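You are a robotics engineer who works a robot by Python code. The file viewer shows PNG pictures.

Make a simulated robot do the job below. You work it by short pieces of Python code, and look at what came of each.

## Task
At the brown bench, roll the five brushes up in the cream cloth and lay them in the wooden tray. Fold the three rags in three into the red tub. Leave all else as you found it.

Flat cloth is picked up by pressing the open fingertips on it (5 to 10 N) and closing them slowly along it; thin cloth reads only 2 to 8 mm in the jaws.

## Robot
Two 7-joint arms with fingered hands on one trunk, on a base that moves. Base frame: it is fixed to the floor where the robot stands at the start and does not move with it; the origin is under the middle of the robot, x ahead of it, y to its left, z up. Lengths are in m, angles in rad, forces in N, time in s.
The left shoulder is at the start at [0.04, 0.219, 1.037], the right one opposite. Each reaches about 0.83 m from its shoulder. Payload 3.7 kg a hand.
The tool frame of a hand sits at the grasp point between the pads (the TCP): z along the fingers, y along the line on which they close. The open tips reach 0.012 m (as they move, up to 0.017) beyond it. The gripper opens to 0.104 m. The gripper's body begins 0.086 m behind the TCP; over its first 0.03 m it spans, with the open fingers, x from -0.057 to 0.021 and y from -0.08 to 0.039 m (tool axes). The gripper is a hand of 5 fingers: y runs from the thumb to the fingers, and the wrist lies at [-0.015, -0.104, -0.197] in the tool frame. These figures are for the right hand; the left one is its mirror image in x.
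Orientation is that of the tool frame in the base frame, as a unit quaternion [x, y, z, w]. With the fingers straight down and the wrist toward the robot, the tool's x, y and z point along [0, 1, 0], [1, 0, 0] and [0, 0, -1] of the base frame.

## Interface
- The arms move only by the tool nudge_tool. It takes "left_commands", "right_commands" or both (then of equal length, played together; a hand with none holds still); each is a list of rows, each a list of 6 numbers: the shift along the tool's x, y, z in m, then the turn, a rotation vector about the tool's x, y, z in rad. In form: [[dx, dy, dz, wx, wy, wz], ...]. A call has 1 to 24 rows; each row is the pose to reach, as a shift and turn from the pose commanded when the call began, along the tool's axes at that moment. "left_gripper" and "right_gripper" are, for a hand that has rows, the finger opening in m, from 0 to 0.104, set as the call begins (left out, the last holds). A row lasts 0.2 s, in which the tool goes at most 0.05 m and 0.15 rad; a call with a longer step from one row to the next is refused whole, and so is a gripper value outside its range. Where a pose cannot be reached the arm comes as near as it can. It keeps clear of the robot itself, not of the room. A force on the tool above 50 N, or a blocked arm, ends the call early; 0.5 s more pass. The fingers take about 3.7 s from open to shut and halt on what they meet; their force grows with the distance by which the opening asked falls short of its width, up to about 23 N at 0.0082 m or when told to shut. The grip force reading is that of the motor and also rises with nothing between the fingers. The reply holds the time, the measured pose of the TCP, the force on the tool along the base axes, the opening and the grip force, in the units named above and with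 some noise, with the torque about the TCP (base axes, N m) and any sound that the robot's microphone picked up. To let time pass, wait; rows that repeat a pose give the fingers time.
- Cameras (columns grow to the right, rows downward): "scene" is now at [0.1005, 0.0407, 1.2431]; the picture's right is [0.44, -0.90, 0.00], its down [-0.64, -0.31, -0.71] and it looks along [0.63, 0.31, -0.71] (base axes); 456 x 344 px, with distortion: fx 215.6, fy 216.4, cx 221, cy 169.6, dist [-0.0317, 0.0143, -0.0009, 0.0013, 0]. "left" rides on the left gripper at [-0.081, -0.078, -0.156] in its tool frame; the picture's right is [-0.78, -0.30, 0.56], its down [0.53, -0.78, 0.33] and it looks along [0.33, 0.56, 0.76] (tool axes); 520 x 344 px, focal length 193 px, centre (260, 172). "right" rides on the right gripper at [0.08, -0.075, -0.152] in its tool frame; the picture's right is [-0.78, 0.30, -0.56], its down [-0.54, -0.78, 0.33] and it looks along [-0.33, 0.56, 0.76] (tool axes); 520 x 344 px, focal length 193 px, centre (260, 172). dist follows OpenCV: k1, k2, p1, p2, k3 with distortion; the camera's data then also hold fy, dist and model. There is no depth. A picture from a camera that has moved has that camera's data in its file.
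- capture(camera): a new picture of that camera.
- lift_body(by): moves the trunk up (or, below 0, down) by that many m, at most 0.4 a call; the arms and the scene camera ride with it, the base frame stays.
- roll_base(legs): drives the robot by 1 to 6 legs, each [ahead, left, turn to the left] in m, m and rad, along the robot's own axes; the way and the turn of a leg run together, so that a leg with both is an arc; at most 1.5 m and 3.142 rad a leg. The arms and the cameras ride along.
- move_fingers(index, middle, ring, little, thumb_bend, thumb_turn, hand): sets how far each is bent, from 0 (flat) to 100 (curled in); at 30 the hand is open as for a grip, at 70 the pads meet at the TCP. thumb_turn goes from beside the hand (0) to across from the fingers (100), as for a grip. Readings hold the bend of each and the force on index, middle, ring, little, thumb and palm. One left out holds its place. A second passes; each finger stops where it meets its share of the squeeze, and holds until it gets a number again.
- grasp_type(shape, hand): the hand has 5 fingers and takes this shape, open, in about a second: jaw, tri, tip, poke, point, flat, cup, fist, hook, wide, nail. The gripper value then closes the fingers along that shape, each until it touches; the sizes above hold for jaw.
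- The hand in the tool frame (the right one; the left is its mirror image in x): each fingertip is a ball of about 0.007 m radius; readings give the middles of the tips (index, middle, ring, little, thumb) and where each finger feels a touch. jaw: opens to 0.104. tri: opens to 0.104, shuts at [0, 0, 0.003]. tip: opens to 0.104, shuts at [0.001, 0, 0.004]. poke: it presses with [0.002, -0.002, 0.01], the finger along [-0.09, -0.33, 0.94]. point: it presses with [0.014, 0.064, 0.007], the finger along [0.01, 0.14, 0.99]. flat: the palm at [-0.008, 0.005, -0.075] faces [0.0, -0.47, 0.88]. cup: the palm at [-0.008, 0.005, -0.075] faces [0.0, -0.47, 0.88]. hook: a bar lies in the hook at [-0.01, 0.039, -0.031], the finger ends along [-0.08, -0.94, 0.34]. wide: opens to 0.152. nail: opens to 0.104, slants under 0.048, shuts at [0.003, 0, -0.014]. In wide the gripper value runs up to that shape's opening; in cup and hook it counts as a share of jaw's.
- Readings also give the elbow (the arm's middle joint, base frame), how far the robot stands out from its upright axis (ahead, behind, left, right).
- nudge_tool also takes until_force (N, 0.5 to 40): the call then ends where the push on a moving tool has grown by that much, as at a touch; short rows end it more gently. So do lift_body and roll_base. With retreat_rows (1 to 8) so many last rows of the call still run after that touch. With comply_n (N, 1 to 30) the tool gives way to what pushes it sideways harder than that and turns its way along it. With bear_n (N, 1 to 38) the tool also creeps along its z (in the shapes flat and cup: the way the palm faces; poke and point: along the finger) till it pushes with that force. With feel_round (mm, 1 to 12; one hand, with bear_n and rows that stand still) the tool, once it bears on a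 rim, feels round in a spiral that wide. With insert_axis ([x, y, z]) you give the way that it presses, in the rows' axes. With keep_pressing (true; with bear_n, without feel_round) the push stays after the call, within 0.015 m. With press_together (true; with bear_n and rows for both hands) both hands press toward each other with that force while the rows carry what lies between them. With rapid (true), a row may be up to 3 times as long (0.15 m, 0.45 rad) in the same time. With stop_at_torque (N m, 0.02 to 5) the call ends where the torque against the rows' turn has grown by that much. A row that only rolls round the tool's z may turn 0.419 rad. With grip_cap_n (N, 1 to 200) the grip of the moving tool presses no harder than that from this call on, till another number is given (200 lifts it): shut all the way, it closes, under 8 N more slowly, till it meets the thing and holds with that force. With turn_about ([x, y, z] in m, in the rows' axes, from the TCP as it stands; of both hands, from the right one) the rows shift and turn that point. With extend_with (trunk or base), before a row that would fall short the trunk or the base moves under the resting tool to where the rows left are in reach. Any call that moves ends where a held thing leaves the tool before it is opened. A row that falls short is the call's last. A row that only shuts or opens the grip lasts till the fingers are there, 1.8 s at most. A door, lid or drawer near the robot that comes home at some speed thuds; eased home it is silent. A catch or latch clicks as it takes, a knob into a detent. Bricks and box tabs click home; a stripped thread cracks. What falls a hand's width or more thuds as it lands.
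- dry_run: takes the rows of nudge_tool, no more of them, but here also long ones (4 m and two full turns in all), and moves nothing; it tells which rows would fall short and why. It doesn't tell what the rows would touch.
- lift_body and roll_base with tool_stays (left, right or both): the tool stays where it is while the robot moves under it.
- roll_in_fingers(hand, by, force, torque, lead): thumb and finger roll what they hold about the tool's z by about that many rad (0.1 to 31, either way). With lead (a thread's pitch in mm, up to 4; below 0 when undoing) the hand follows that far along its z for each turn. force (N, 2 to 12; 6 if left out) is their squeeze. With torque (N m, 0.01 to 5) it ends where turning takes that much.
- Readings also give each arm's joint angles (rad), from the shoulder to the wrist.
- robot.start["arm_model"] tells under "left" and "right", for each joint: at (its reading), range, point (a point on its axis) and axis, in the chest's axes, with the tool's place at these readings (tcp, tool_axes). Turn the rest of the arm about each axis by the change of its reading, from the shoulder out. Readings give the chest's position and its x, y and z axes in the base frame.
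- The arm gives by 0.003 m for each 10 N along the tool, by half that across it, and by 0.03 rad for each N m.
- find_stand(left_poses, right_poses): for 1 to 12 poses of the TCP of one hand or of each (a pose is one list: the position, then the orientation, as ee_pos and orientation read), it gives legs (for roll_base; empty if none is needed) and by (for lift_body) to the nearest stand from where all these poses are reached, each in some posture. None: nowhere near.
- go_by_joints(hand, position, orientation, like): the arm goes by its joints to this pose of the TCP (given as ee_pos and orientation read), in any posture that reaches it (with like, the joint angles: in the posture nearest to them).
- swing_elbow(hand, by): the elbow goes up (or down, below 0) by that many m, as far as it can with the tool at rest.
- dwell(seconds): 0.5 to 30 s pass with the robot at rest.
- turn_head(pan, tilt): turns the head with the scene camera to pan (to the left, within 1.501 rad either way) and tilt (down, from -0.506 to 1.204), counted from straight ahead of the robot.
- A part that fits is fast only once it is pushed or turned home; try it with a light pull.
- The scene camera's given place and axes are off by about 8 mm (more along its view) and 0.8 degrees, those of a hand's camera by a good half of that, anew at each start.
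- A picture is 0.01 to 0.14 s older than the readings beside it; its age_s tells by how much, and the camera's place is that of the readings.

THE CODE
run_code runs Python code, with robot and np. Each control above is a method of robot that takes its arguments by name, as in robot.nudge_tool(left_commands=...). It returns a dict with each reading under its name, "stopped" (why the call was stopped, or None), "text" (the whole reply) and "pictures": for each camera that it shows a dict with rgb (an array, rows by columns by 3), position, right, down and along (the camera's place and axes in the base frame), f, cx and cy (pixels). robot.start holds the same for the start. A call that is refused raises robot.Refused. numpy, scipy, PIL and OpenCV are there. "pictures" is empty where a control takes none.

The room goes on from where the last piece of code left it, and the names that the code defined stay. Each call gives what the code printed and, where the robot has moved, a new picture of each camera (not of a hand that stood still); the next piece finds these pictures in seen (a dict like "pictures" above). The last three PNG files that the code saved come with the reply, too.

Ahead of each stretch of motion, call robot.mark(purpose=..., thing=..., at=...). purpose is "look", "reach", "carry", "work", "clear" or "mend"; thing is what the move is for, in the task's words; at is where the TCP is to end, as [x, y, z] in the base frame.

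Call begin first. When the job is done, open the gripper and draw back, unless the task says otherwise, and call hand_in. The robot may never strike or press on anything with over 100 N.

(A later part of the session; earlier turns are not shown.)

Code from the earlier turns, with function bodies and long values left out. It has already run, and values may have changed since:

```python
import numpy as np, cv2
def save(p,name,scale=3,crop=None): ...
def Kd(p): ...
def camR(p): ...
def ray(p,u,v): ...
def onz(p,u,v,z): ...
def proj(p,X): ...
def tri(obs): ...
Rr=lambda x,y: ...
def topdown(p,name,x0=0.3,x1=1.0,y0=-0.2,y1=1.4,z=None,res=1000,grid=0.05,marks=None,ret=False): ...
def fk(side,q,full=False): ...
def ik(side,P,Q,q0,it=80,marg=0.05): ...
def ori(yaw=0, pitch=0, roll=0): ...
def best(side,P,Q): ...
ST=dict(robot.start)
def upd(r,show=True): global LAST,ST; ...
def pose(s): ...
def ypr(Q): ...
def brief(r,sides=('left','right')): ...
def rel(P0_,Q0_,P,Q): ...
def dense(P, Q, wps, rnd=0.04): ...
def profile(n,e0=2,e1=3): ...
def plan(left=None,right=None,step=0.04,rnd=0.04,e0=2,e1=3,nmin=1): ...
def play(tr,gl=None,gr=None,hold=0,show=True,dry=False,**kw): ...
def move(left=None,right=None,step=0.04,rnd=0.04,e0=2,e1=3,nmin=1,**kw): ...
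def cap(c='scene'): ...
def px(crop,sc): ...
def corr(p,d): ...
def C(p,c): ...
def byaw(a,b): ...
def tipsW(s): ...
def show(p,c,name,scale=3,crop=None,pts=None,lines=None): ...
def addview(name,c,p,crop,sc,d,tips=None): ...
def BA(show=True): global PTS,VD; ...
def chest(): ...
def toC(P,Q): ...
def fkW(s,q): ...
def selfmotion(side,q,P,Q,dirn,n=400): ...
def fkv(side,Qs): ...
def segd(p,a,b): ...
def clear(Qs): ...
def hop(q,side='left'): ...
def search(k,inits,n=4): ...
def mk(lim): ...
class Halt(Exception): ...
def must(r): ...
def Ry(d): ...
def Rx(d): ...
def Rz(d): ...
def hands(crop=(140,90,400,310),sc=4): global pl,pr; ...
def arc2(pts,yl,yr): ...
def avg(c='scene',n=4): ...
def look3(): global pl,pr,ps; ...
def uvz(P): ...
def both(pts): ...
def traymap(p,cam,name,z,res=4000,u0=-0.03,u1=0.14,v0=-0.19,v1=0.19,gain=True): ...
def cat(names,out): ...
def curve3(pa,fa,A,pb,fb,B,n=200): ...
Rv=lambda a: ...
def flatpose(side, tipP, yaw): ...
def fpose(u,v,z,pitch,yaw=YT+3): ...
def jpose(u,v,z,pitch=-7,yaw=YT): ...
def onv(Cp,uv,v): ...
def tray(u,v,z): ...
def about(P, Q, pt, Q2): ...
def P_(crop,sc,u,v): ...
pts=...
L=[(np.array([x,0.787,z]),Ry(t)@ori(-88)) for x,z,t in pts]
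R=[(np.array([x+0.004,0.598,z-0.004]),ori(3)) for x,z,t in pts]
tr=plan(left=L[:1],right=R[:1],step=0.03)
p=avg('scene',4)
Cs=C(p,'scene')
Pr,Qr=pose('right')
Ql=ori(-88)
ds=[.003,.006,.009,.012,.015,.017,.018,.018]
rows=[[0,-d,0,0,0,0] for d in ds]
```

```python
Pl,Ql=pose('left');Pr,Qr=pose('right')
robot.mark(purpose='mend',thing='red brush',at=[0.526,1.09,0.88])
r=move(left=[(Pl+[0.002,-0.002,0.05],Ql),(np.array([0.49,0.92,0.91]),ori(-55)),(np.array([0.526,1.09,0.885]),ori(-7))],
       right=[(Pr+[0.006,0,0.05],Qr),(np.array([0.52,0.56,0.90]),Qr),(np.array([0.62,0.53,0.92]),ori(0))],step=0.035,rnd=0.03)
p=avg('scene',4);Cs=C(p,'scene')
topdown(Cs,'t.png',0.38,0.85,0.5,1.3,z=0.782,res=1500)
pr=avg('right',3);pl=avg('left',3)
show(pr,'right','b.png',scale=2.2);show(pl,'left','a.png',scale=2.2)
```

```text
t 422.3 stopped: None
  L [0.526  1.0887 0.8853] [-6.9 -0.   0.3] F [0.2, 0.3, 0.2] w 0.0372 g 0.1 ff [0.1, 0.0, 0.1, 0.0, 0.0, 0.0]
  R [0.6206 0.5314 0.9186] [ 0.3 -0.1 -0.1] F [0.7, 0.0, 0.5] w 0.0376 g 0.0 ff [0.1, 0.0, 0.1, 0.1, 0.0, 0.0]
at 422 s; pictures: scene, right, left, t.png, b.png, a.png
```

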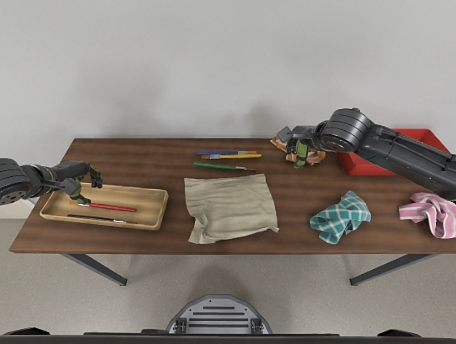

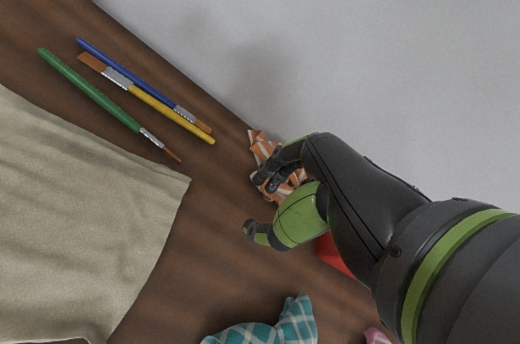

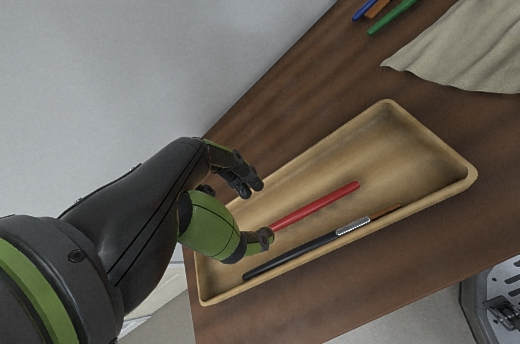

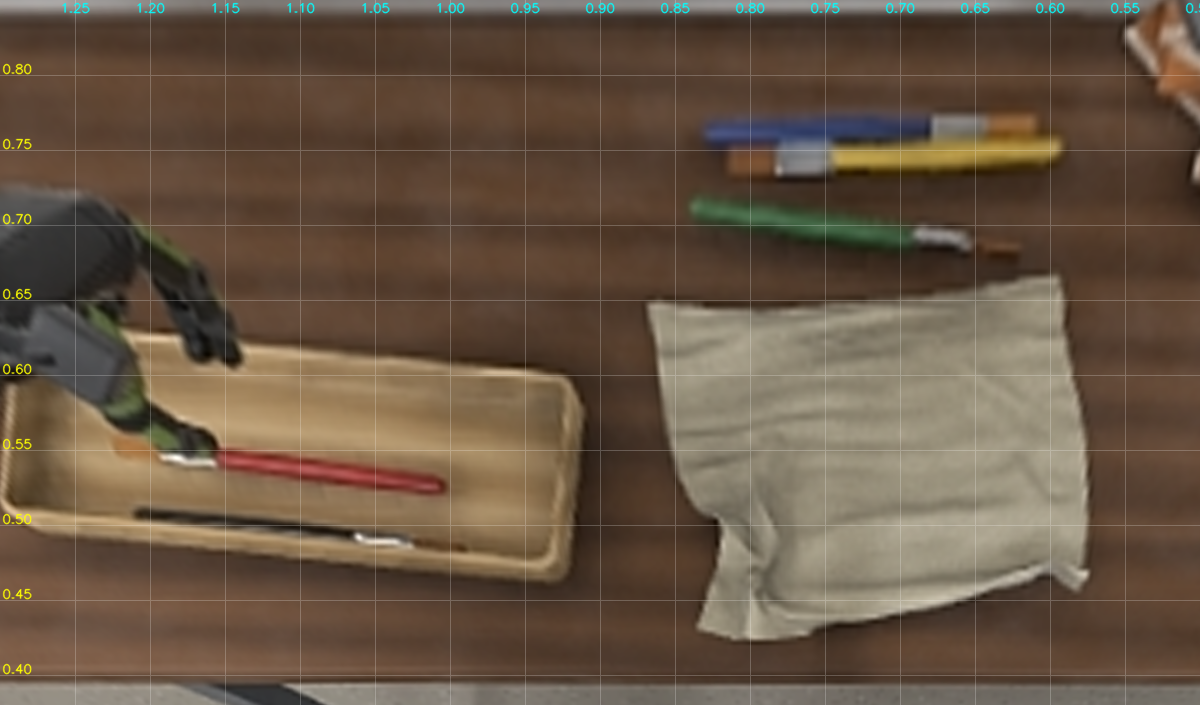

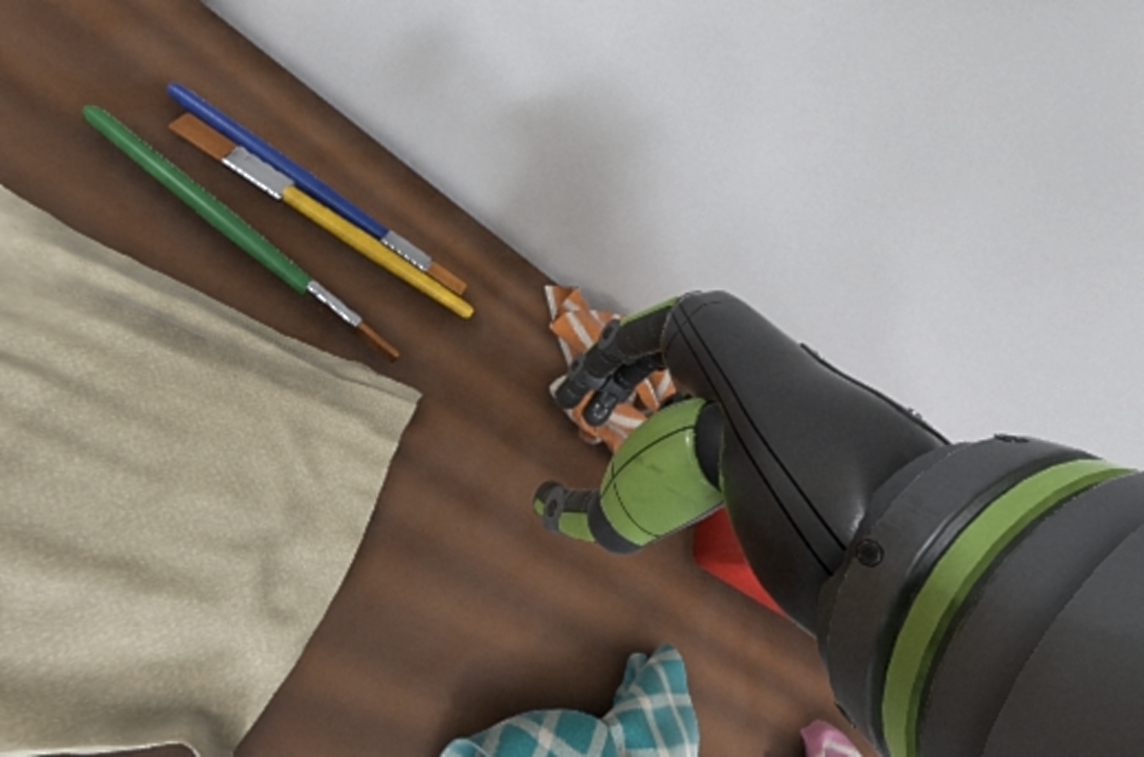

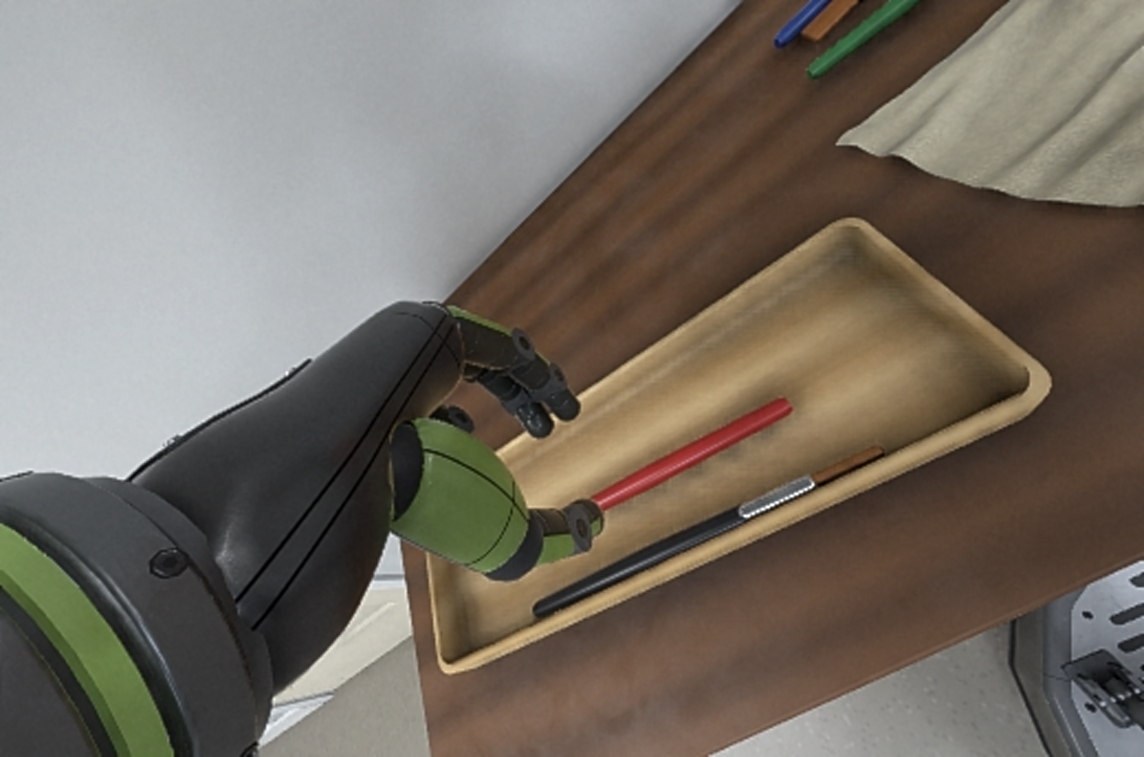

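```python
p=avg('scene',10);Cs=C(p,'scene')
show(p,'scene','s.png',scale=10,crop=(178,165,288,252))
pl=avg('left',6);show(pl,'left','a.png',scale=7,crop=(370,0,520,110))
pr=avg('right',6);show(pr,'right','b.png',scale=4,crop=(0,70,220,344))
```

```text
at 422 s; pictures: s.png, a.png, b.png
```

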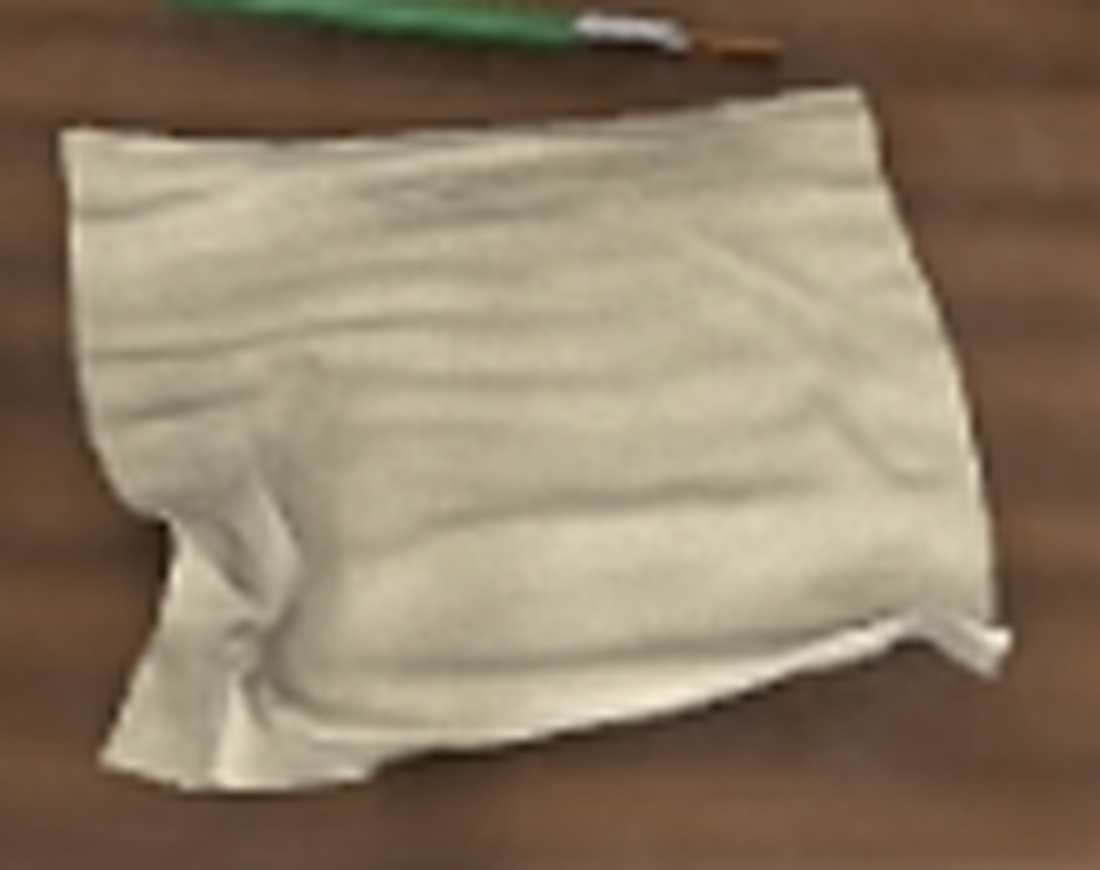

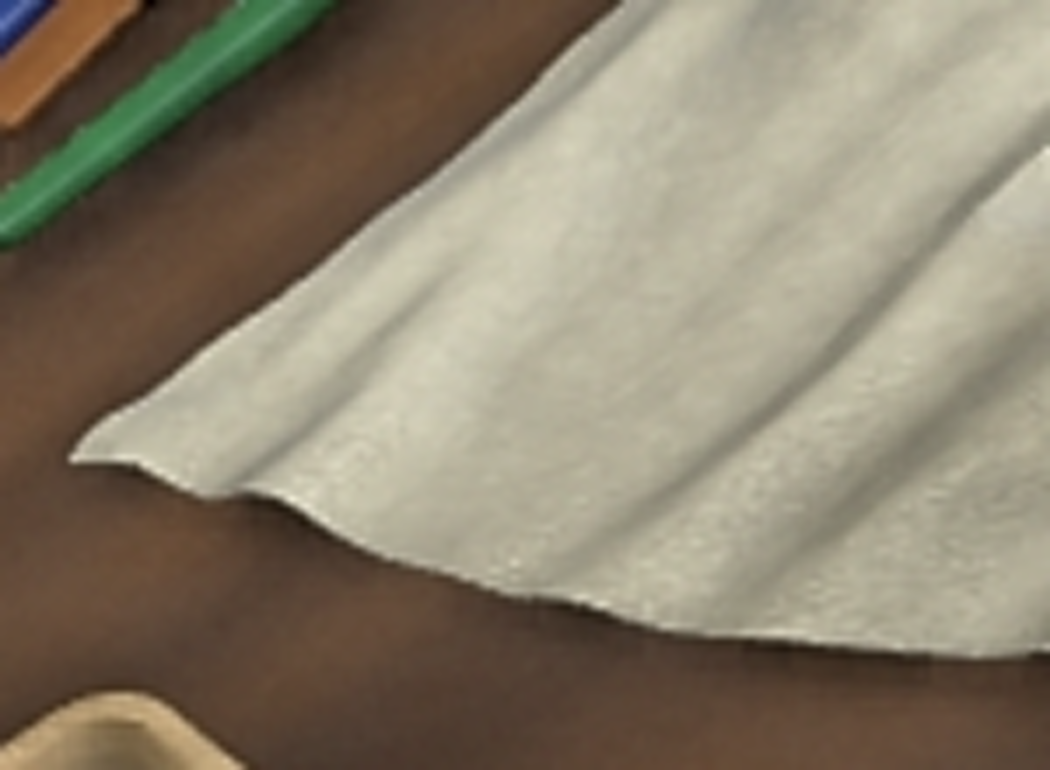

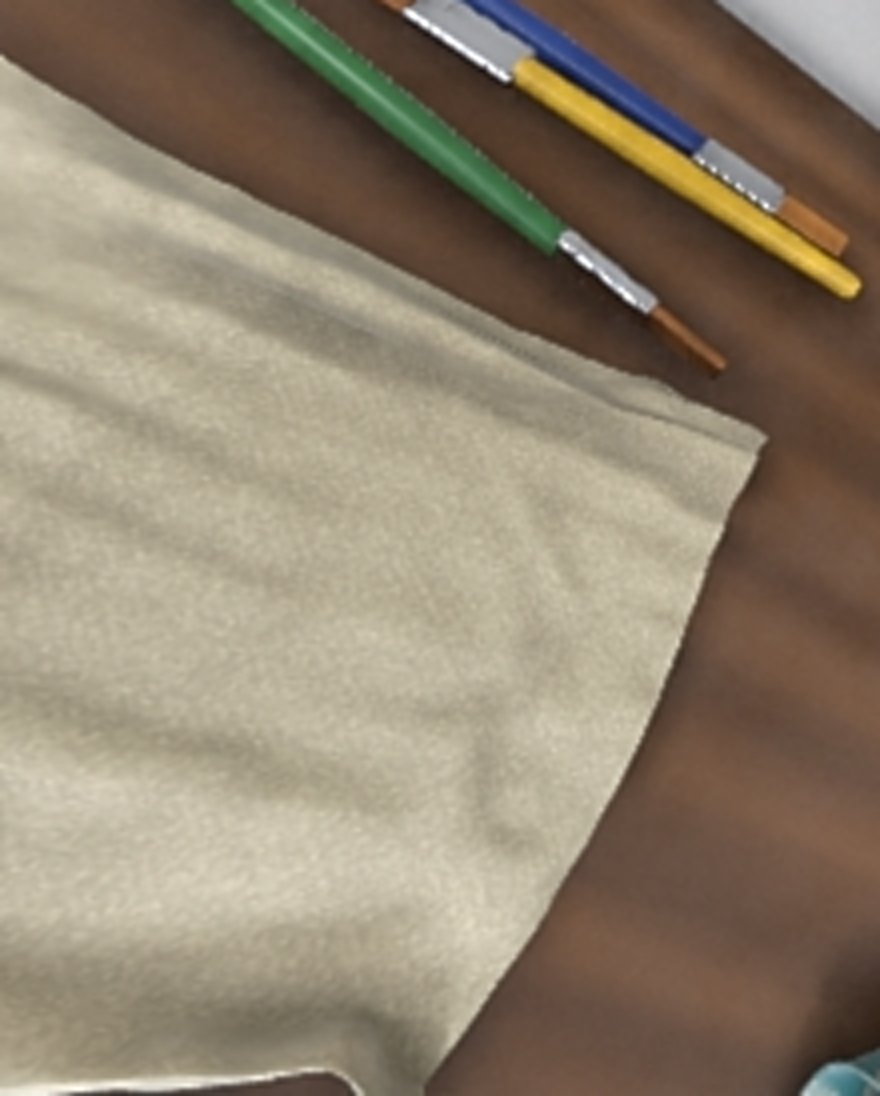

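```python
Cr=C(pr,'right');Cl=C(pl,'left')
def q(u,v,sc=2.2): return (u/sc-0.5,v/sc-0.5)
g=[onz(Cr,*q(*a),0.784) for a in [(86,109),(305,287),(399,356)]]
ye=[onz(Cr,*q(*a),0.784) for a in [(176,122),(287,194),(472,313)]]
bl=[onz(Cr,*q(*a),0.784) for a in [(169,89),(386,237),(465,287)]]
rd=[onz(Cl,*q(*a),0.795) for a in [(791,404),(700,450),(600,502)]]
bk=[onz(Cl,*q(*a),0.795) for a in [(534,611),(742,511),(884,451)]]
for n,v in zip('green yellow blue red black'.split(),[g,ye,bl,rd,bk]):
    d=v[0]-v[-1]; print(n,np.round(v,4).tolist(),np.linalg.norm(d),np.degrees(np.arctan2(-d[0]*np.sign(d[1]),abs(d[1]))))
print('cloth far right corner R',onz(Cr,*q(421,396),0.779),' far-left L',onz(Cl,*q(838,144),0.784))
print([uvz(x) for x in bk],[uvz(x) for x in rd])
robot.mark(purpose='mend',thing='green and red brush',at=[0.70,0.73,0.80])
upd(robot.grasp_type(shape='nail',hand='left'));upd(robot.grasp_type(shape='nail',hand='right'))
print(ST['left_fingertips'],ST['right_fingertips'])
```

```text
green [[0.7099, 0.8372, 0.784], [0.6867, 0.6919, 0.784], [0.6795, 0.619, 0.784]] 0.22038800637122757 -7.934978067670446
yellow [[0.7382, 0.8102, 0.784], [0.7408, 0.7405, 0.784], [0.747, 0.5922, 0.784]] 0.21815127958754793 2.321809882436488
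blue [[0.7567, 0.8284, 0.784], [0.76, 0.6768, 0.784], [0.7649, 0.6081, 0.784]] 0.22040260098398695 2.146599780110879
red [[0.5183, 0.9961, 0.795], [0.5269, 1.0501, 0.795], [0.5374, 1.1218, 0.795]] 0.12710502868175977 -8.619662187314269
black [[0.5046, 1.1972, 0.795], [0.4873, 1.0504, 0.795], [0.4757, 0.9803, 0.795]] 0.21883647323312969 -7.595679760079097
cloth far right corner R [0.6639 0.5911 0.779 ]  far-left L [0.6406 0.8665 0.784 ]
[array([0.0103, 0.1008, 0.795 ]), array([ 0.0081, -0.047 ,  0.795 ]), array([ 0.0039, -0.118 ,  0.795 ])] [array([ 0.0446, -0.0978,  0.795 ]), array([ 0.0476, -0.0432,  0.795 ]), array([0.0506, 0.0292, 0.795 ])]
t 423.2 stopped: None
  L [0.5258 1.0891 0.8851] [-6.9 -0.   0.3] F [0.2, 0.3, 0.3] w 0.1 g 0.1 ff [0.1, 0.0, 0.1, 0.0, 0.0, 0.1]
  R [0.6205 0.531  0.9187] [ 0.3 -0.1 -0.1] F [0.5, -0.1, 0.5] w 0.0376 g 0.0 ff [0.0, 0.1, 0.0, 0.0, 0.0, 0.0]
t 424.1 stopped: None
  L [0.5258 1.0891 0.8851] [-6.9 -0.   0.3] F [0.2, 0.4, 0.2] w 0.0954 g 0.0 ff [0.1, 0.0, 0.1, 0.1, 0.0, 0.1]
  R [0.6205 0.531  0.9188] [ 0.3 -0.1 -0.1] F [0.8, -0.1, 0.3] w 0.0952 g 0.0 ff [0.0, 0.1, 0.0, 0.1, 0.1, 0.0]
[[0.0, 0.0547, 0.0028], [0.0084, -0.0036, -0.0465], [0.0251, -0.0063, -0.0562], [0.0363, -0.0097, -0.0628], [-0.0004, -0.0593, 0.0016]] [[0.0007, 0.0555, 0.0052], [-0.0088, -0.0038, -0.0443], [-0.0256, -0.0072, -0.0551], [-0.036, -0.0085, -0.0617], [0.0003, -0.0582, 0.0022]]
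at 424 s; pictures: scene, right, left
```

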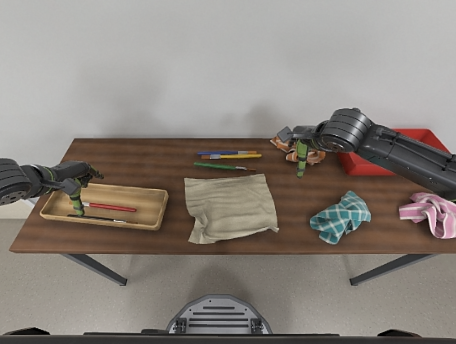

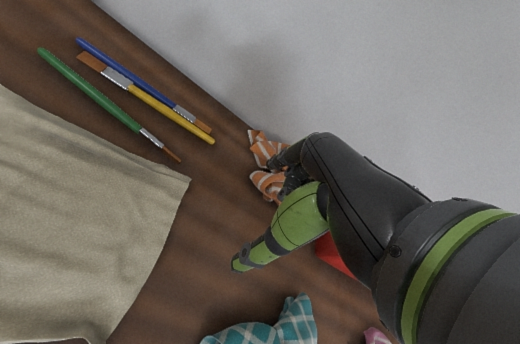

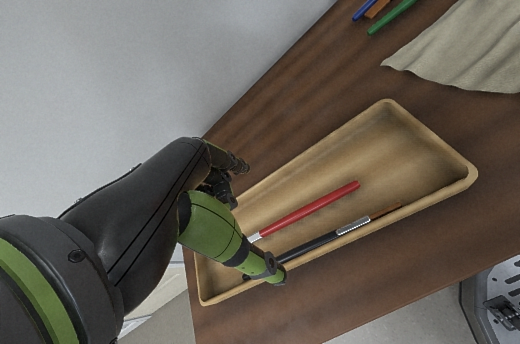

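```python
import types
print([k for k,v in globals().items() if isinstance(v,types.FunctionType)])
def mid(a,b,s): d=(b-a)/np.linalg.norm(b-a); return a+d*s
Gg=mid(g[0],g[-1],0.110); Gr=mid(rd[0],rd[-1],0.110)
print(Gg,Gr)
robot.mark(purpose='mend',thing='green and red brush',at=[Gg[0],Gg[1],0.80])
r=move(left=[(np.array([Gr[0],Gr[1],0.835]),ori(-8.6))],right=[(np.array([0.67,0.68,0.88]),ori(-6)),(np.array([Gg[0],Gg[1],0.825]),ori(-7.9))],step=0.03,rnd=0.04,gl=0.025,gr=0.025,hold=3)
print(tipsW('left')[[0,4]],tipsW('right')[[0,4]])
print(ST['left_fingertips'],ST['right_fingertips'])
hands()
```

```text
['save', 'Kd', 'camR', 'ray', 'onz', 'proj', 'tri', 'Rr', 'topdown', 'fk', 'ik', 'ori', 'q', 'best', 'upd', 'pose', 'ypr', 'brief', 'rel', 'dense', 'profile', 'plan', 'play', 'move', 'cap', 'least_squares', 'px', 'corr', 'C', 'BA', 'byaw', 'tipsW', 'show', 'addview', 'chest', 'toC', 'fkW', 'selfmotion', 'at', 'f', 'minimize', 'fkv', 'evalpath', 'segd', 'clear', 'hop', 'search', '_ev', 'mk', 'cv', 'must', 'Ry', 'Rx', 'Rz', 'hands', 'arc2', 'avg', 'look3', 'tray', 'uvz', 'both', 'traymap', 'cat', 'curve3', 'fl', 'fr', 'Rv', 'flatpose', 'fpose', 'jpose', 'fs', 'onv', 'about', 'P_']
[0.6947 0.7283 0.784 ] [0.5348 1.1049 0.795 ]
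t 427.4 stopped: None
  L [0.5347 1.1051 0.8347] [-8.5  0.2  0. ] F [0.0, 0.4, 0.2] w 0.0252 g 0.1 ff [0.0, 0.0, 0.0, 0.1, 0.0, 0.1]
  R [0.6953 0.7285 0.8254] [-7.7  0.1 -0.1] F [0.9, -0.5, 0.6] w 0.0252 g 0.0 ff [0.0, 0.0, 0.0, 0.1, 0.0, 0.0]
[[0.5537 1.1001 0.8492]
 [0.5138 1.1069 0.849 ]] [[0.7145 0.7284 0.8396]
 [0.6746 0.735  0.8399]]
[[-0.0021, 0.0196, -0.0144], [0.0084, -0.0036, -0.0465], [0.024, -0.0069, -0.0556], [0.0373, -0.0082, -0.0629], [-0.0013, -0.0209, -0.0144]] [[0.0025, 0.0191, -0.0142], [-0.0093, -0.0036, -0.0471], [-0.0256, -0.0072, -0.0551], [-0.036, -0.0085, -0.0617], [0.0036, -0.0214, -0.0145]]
at 427 s; pictures: scene, right, left, a.png, b.png
```

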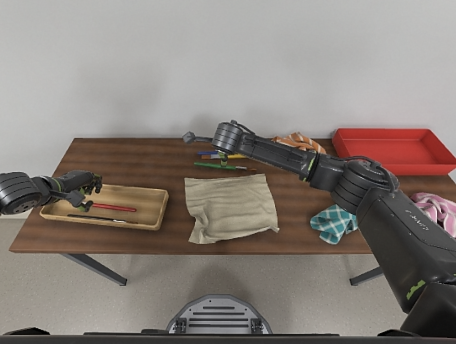

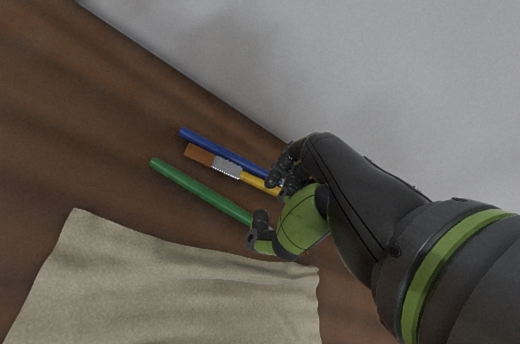

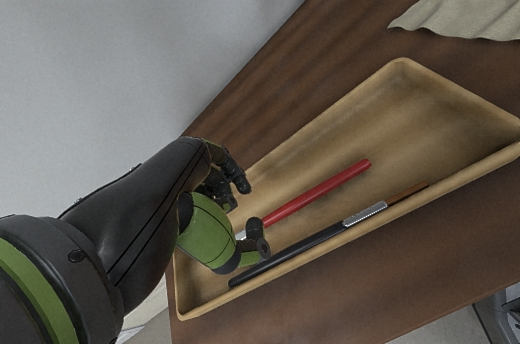

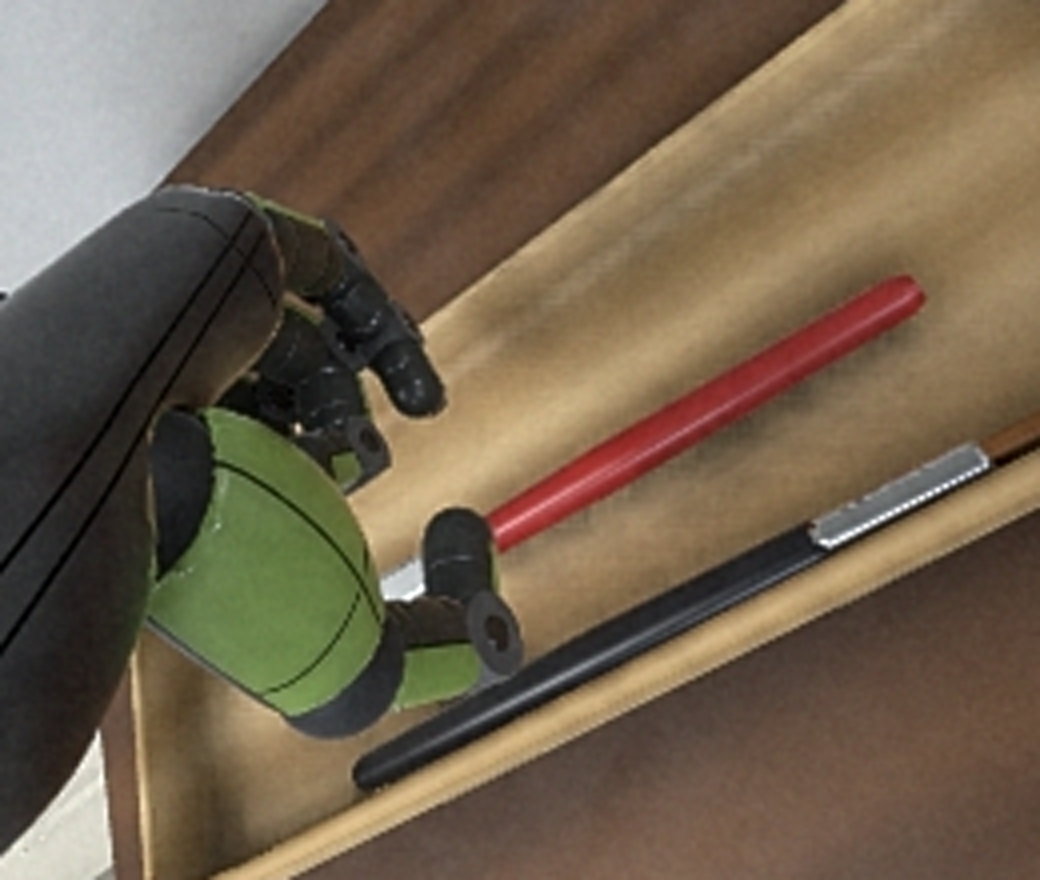

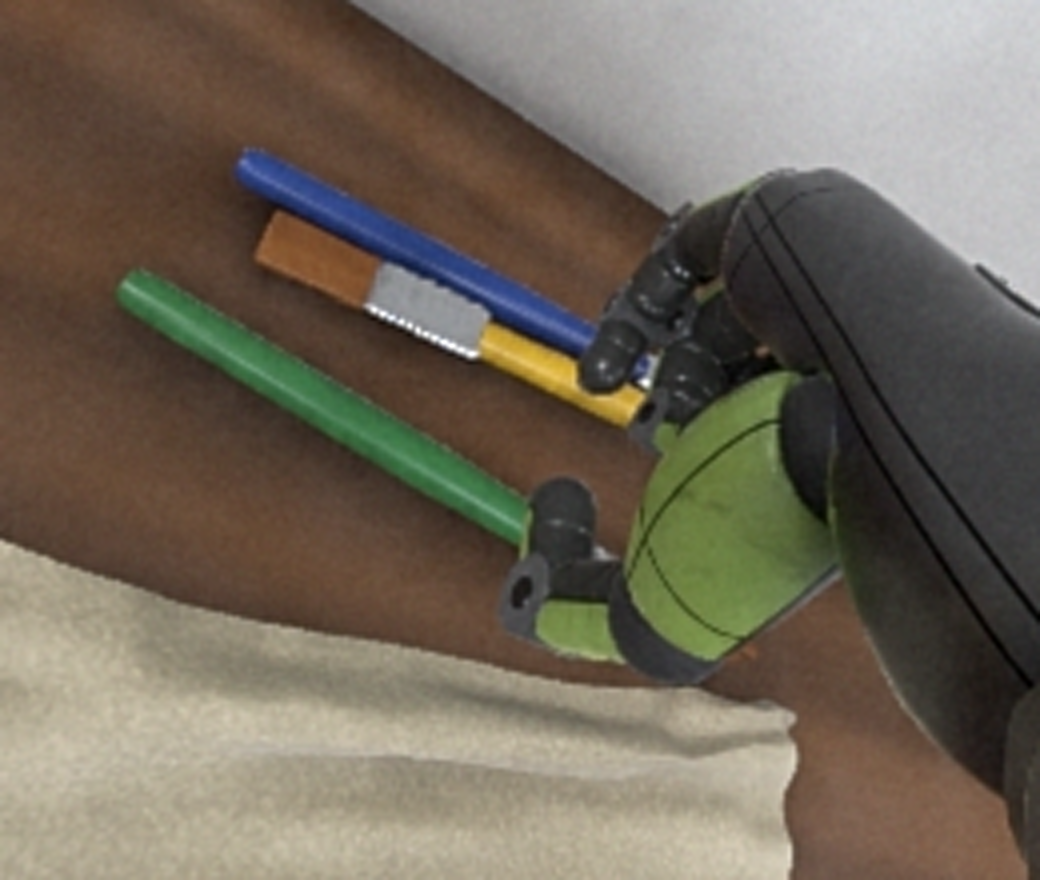

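```python
pl=avg('left',3);pr=avg('right',3);Cl=C(pl,'left');Cr=C(pr,'right')
H=lambda u,v:(140+u/4-.5,90+v/4-.5)
def ontool(side,Cp,u,v,x=0):
    P,Q=pose(side); a=onz(Cp,u,v,0.7); b=onz(Cp,u,v,0.9)
    a=Q.T@(a-P); b=Q.T@(b-P); t=(x-a[0])/(b[0]-a[0]); return a+t*(b-a)
for nm,a,x in [('thumb tip',(455,537),-0.001),('thumb joint',(493,632),-0.007),('index tip',(415,390),-0.002)]:
    print(nm,ontool('left',Cl,*H(*a),x))
rd=[onz(Cl,*H(*a),0.795) for a in [(921,288),(700,417),(500,532)]]
g=[onz(Cr,*H(*a),0.784) for a in [(122,283),(330,410),(520,520)]]
bl=[onz(Cr,*H(*a),0.784) for a in [(243,163),(420,255),(585,337)]]
ye=[onz(Cr,*H(*a),0.784) for a in [(265,235),(484,340),(635,408)]]
bk=[onz(Cl,*H(*a),0.795) for a in [(357,778),(600,655),(815,535)]]
for n,v in zip('green yellow blue red black'.split(),[g,ye,bl,rd,bk]):
    d=v[0]-v[-1]; print(n,np.round(v,4).tolist(),np.degrees(np.arctan2(-d[0]*np.sign(d[1]),abs(d[1]))))
print(mid(g[0],g[-1],0.110),mid(rd[0],rd[-1],0.110),uvz(mid(rd[0],rd[-1],0.110)),[uvz(x) for x in bk])
```

```text
thumb tip [-0.001  -0.0176 -0.0118]
thumb joint [-0.007  -0.0412 -0.0182]
index tip [-0.002   0.0212 -0.0117]
green [[0.7165, 0.8217, 0.784], [0.7069, 0.7577, 0.784], [0.6981, 0.6865, 0.784]] -7.782354291377428
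yellow [[0.7499, 0.7933, 0.784], [0.7526, 0.7133, 0.784], [0.7568, 0.6431, 0.784]] 2.6273293046839106
blue [[0.7693, 0.8074, 0.784], [0.7711, 0.7442, 0.784], [0.7748, 0.6712, 0.784]] 2.3190456416984873
red [[0.5181, 0.9956, 0.795], [0.5264, 1.0548, 0.795], [0.5362, 1.1206, 0.795]] -8.265871301491538
black [[0.5039, 1.1959, 0.795], [0.4929, 1.111, 0.795], [0.4871, 1.0503, 0.795]] -6.583675594236751
[0.7017 0.7127 0.784 ] [0.5339 1.1045 0.795 ] [0.0489 0.0115 0.795 ] [array([0.0098, 0.0994, 0.795 ]), array([0.0075, 0.0138, 0.795 ]), array([ 0.008 , -0.0471,  0.795 ])]
at 427 s; pictures: none, as the robot has not moved
```

```python
HR=lambda u,v:(120+u/4-.5,90+v/4-.5)
g=[onz(Cr,*HR(*a),0.784) for a in [(122,283),(330,410),(520,520)]]
bl=[onz(Cr,*HR(*a),0.784) for a in [(243,163),(420,255),(585,337)]]
ye=[onz(Cr,*HR(*a),0.784) for a in [(265,235),(484,340),(635,408)]]
for n,v in zip('green yellow blue'.split(),[g,ye,bl]):
    d=v[0]-v[-1]; print(n,np.round(v,4).tolist(),np.degrees(np.arctan2(-d[0]*np.sign(d[1]),abs(d[1]))))
print(mid(g[0],g[-1],0.110))
```

```text
green [[0.7077, 0.8377, 0.784], [0.6978, 0.7791, 0.784], [0.6886, 0.7148, 0.784]] -8.847027632877595
yellow [[0.7378, 0.8131, 0.784], [0.7387, 0.7415, 0.784], [0.7411, 0.6798, 0.784]] 1.385944643695991
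blue [[0.7558, 0.8267, 0.784], [0.7561, 0.77, 0.784], [0.7578, 0.7054, 0.784]] 0.941597613813341
[0.6908 0.729  0.784 ]
at 427 s; pictures: none, as the robot has not moved
```

```python
upd(robot.grasp_type(shape='tri',hand='left'),False)
Qg=ori(-8.6);Qr_=ori(-8.3)
Gg=mid(g[0],g[-1],0.110);Gr=mid(rd[0],rd[-1],0.110)
Tg=np.array([Gg[0],Gg[1],0.7745])-Qg@np.array([0.003,-0.001,0])
Tr=np.array([Gr[0],Gr[1],0.804])
Pl,Ql=pose('left')
r=move(left=[(np.array([Tr[0],Tr[1],0.828]),Qr_)],right=[(Tg+[0,0,0.02],Qg)],step=0.004,gl=0.026,nmin=10,hold=2)
r=move(left=[(Tr,Qr_)],right=[(Tg,Qg)],step=0.008,e0=1,e1=2)
z=[[0]*6]*6
r=upd(robot.nudge_tool(left_commands=z,right_commands=z,bear_n=3))
hands()
```

```text
t 431.3 stopped: None
  L [0.5339 1.1048 0.8285] [-8.5  0.1  0.1] F [0.3, 0.4, 0.2] w 0.0258 g 0.2 ff [0.0, 0.0, 0.0, 0.0, 0.0, 0.1]
  R [0.6912 0.7263 0.7946] [-8.8 -0.2  0.1] F [0.8, -0.3, 0.5] w 0.0252 g 0.2 ff [0.0, 0.0, 0.1, 0.0, 0.0, 0.0]
t 433.0 stopped: None
  L [0.5334 1.1036 0.804 ] [-8.5  0.1 -0.1] F [0.1, 0.5, 0.5] w 0.0258 g 0.0 ff [0.1, 0.1, 0.0, 0.0, 0.0, 0.1]
  R [0.6918 0.7248 0.7749] [-8.9 -0.2  0.1] F [0.5, -0.2, 0.7] w 0.0252 g 0.1 ff [0.1, 0.0, 0.0, 0.1, 0.0, 0.1]
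t 434.6 stopped: None
  L [0.533  1.1036 0.7994] [-8.5  0.1 -0.1] F [0.1, 0.0, 3.3] w 0.026 g 0.0 ff [0.1, 0.1, 0.0, 0.1, 2.9, 0.0]
  R [0.6916 0.7253 0.7713] [-8.9 -0.1  0.2] F [1.0, 0.3, 3.7] w 0.026 g 0.0 ff [1.4, 0.0, 0.1, 0.0, 1.7, 0.1]
at 435 s; pictures: scene, right, left, a.png, b.png
```

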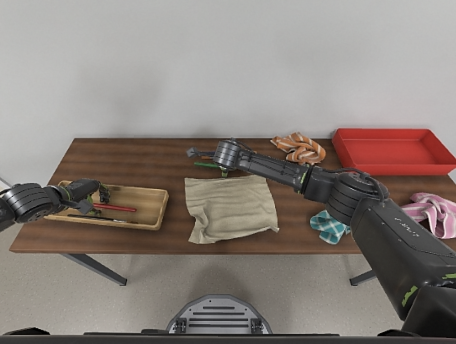

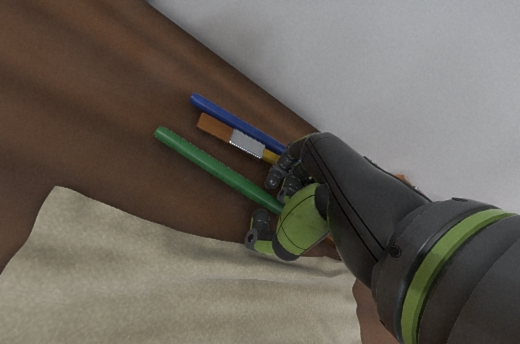

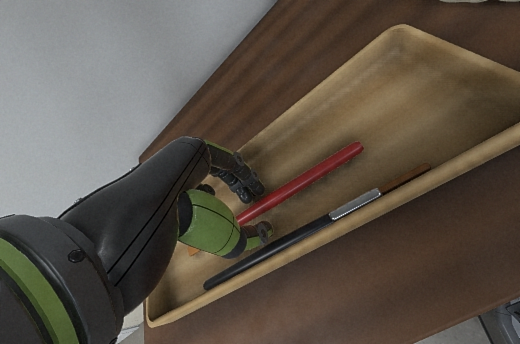

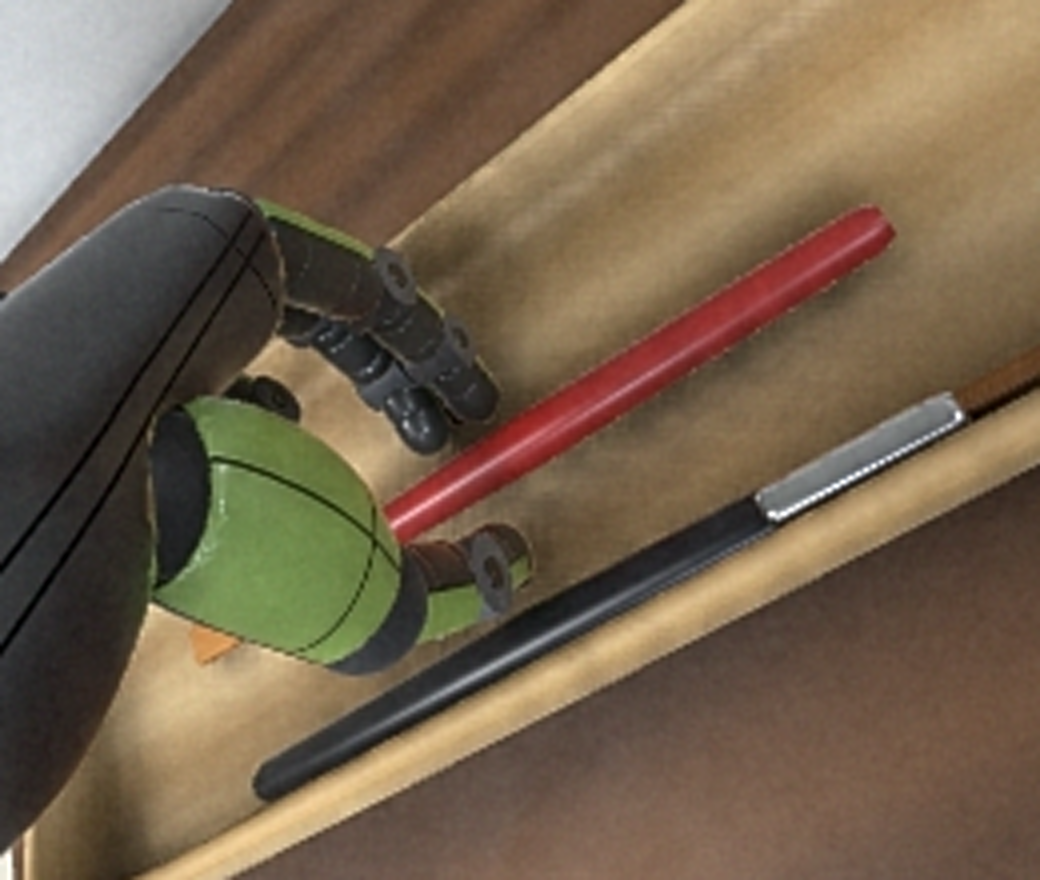

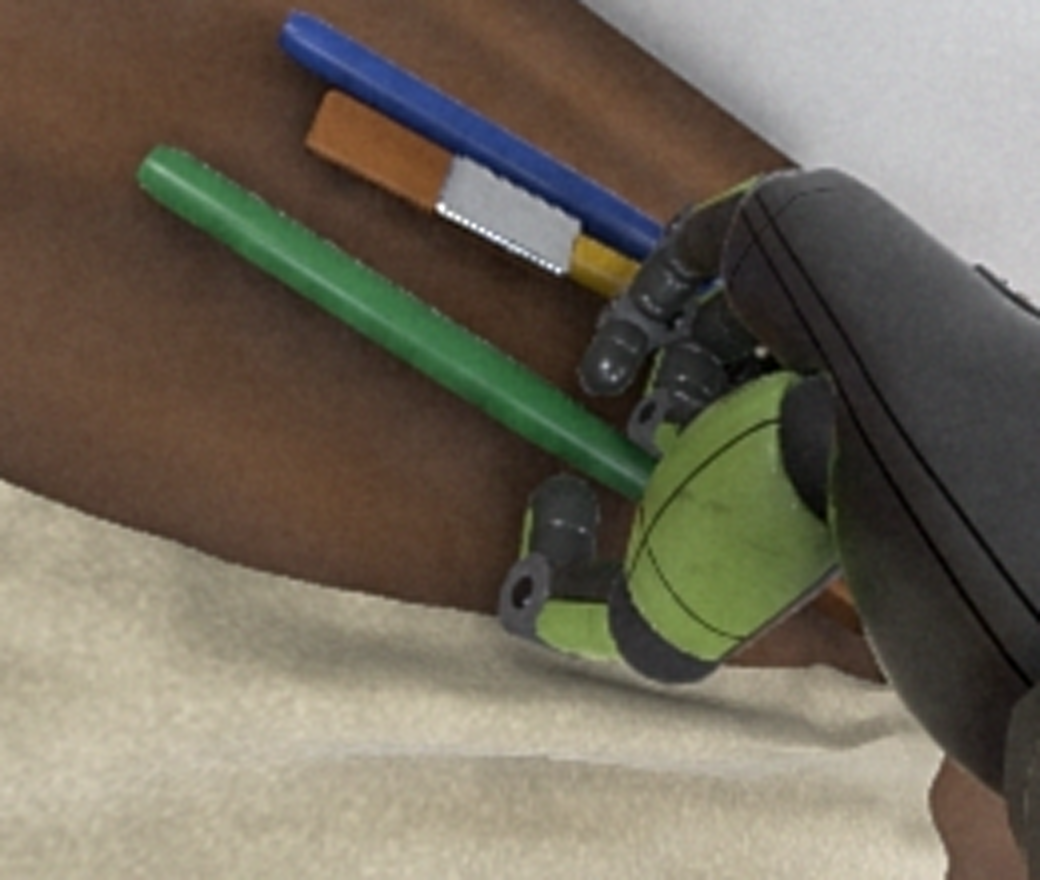

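```python
z=[[0]*6]*5
r=upd(robot.nudge_tool(right_commands=z,right_gripper=0.0,grip_cap_n=5,bear_n=3))
r=upd(robot.nudge_tool(left_commands=[[0,0,-0.0008,0,0,0]]*5,left_gripper=0.0,grip_cap_n=6))
up=[[0,0,-d,0,0,0] for d in (0.004,0.012,0.02,0.028,0.036,0.044)]
r=upd(robot.nudge_tool(left_commands=up,right_commands=up))
hands()
```

```text
t 437.3 stopped: None
  L [0.5332 1.1035 0.7996] [-8.5  0.1 -0.1] F [-0.4, 0.6, 4.0] w 0.025 g 0.1 ff [1.0, 0.2, 0.0, 0.1, 2.5, 0.1]
  R [0.6914 0.7252 0.7721] [-8.9 -0.2  0.1] F [0.3, 0.0, 1.9] w 0.0062 g 4.7 ff [7.3, 0.0, 0.1, 0.1, 6.9, 0.0]
t 439.3 stopped: None
  L [0.5331 1.1036 0.7997] [-8.5 -0.1 -0.1] F [-0.7, 0.4, 3.8] w 0.0056 g 6.1 ff [3.2, 3.1, 0.1, 0.1, 9.4, 0.1]
  R [0.6915 0.7251 0.7721] [-8.9 -0.1  0.2] F [1.2, 0.2, 3.3] w 0.0062 g 4.7 ff [8.2, 0.0, 0.0, 0.1, 6.8, 0.0]
t 441.0 stopped: None
  L [0.5334 1.104  0.8429] [-8.5 -0.   0. ] F [0.1, 0.5, 0.1] w 0.0056 g 6.1 ff [3.4, 3.2, 0.1, 0.0, 6.5, 0.1]
  R [0.6909 0.7249 0.8154] [-8.8 -0.2  0.1] F [1.0, -0.3, 0.4] w 0.006 g 4.6 ff [6.1, 0.1, 0.0, 0.1, 6.1, 0.0]
at 441 s; pictures: scene, right, left, a.png, b.png
```

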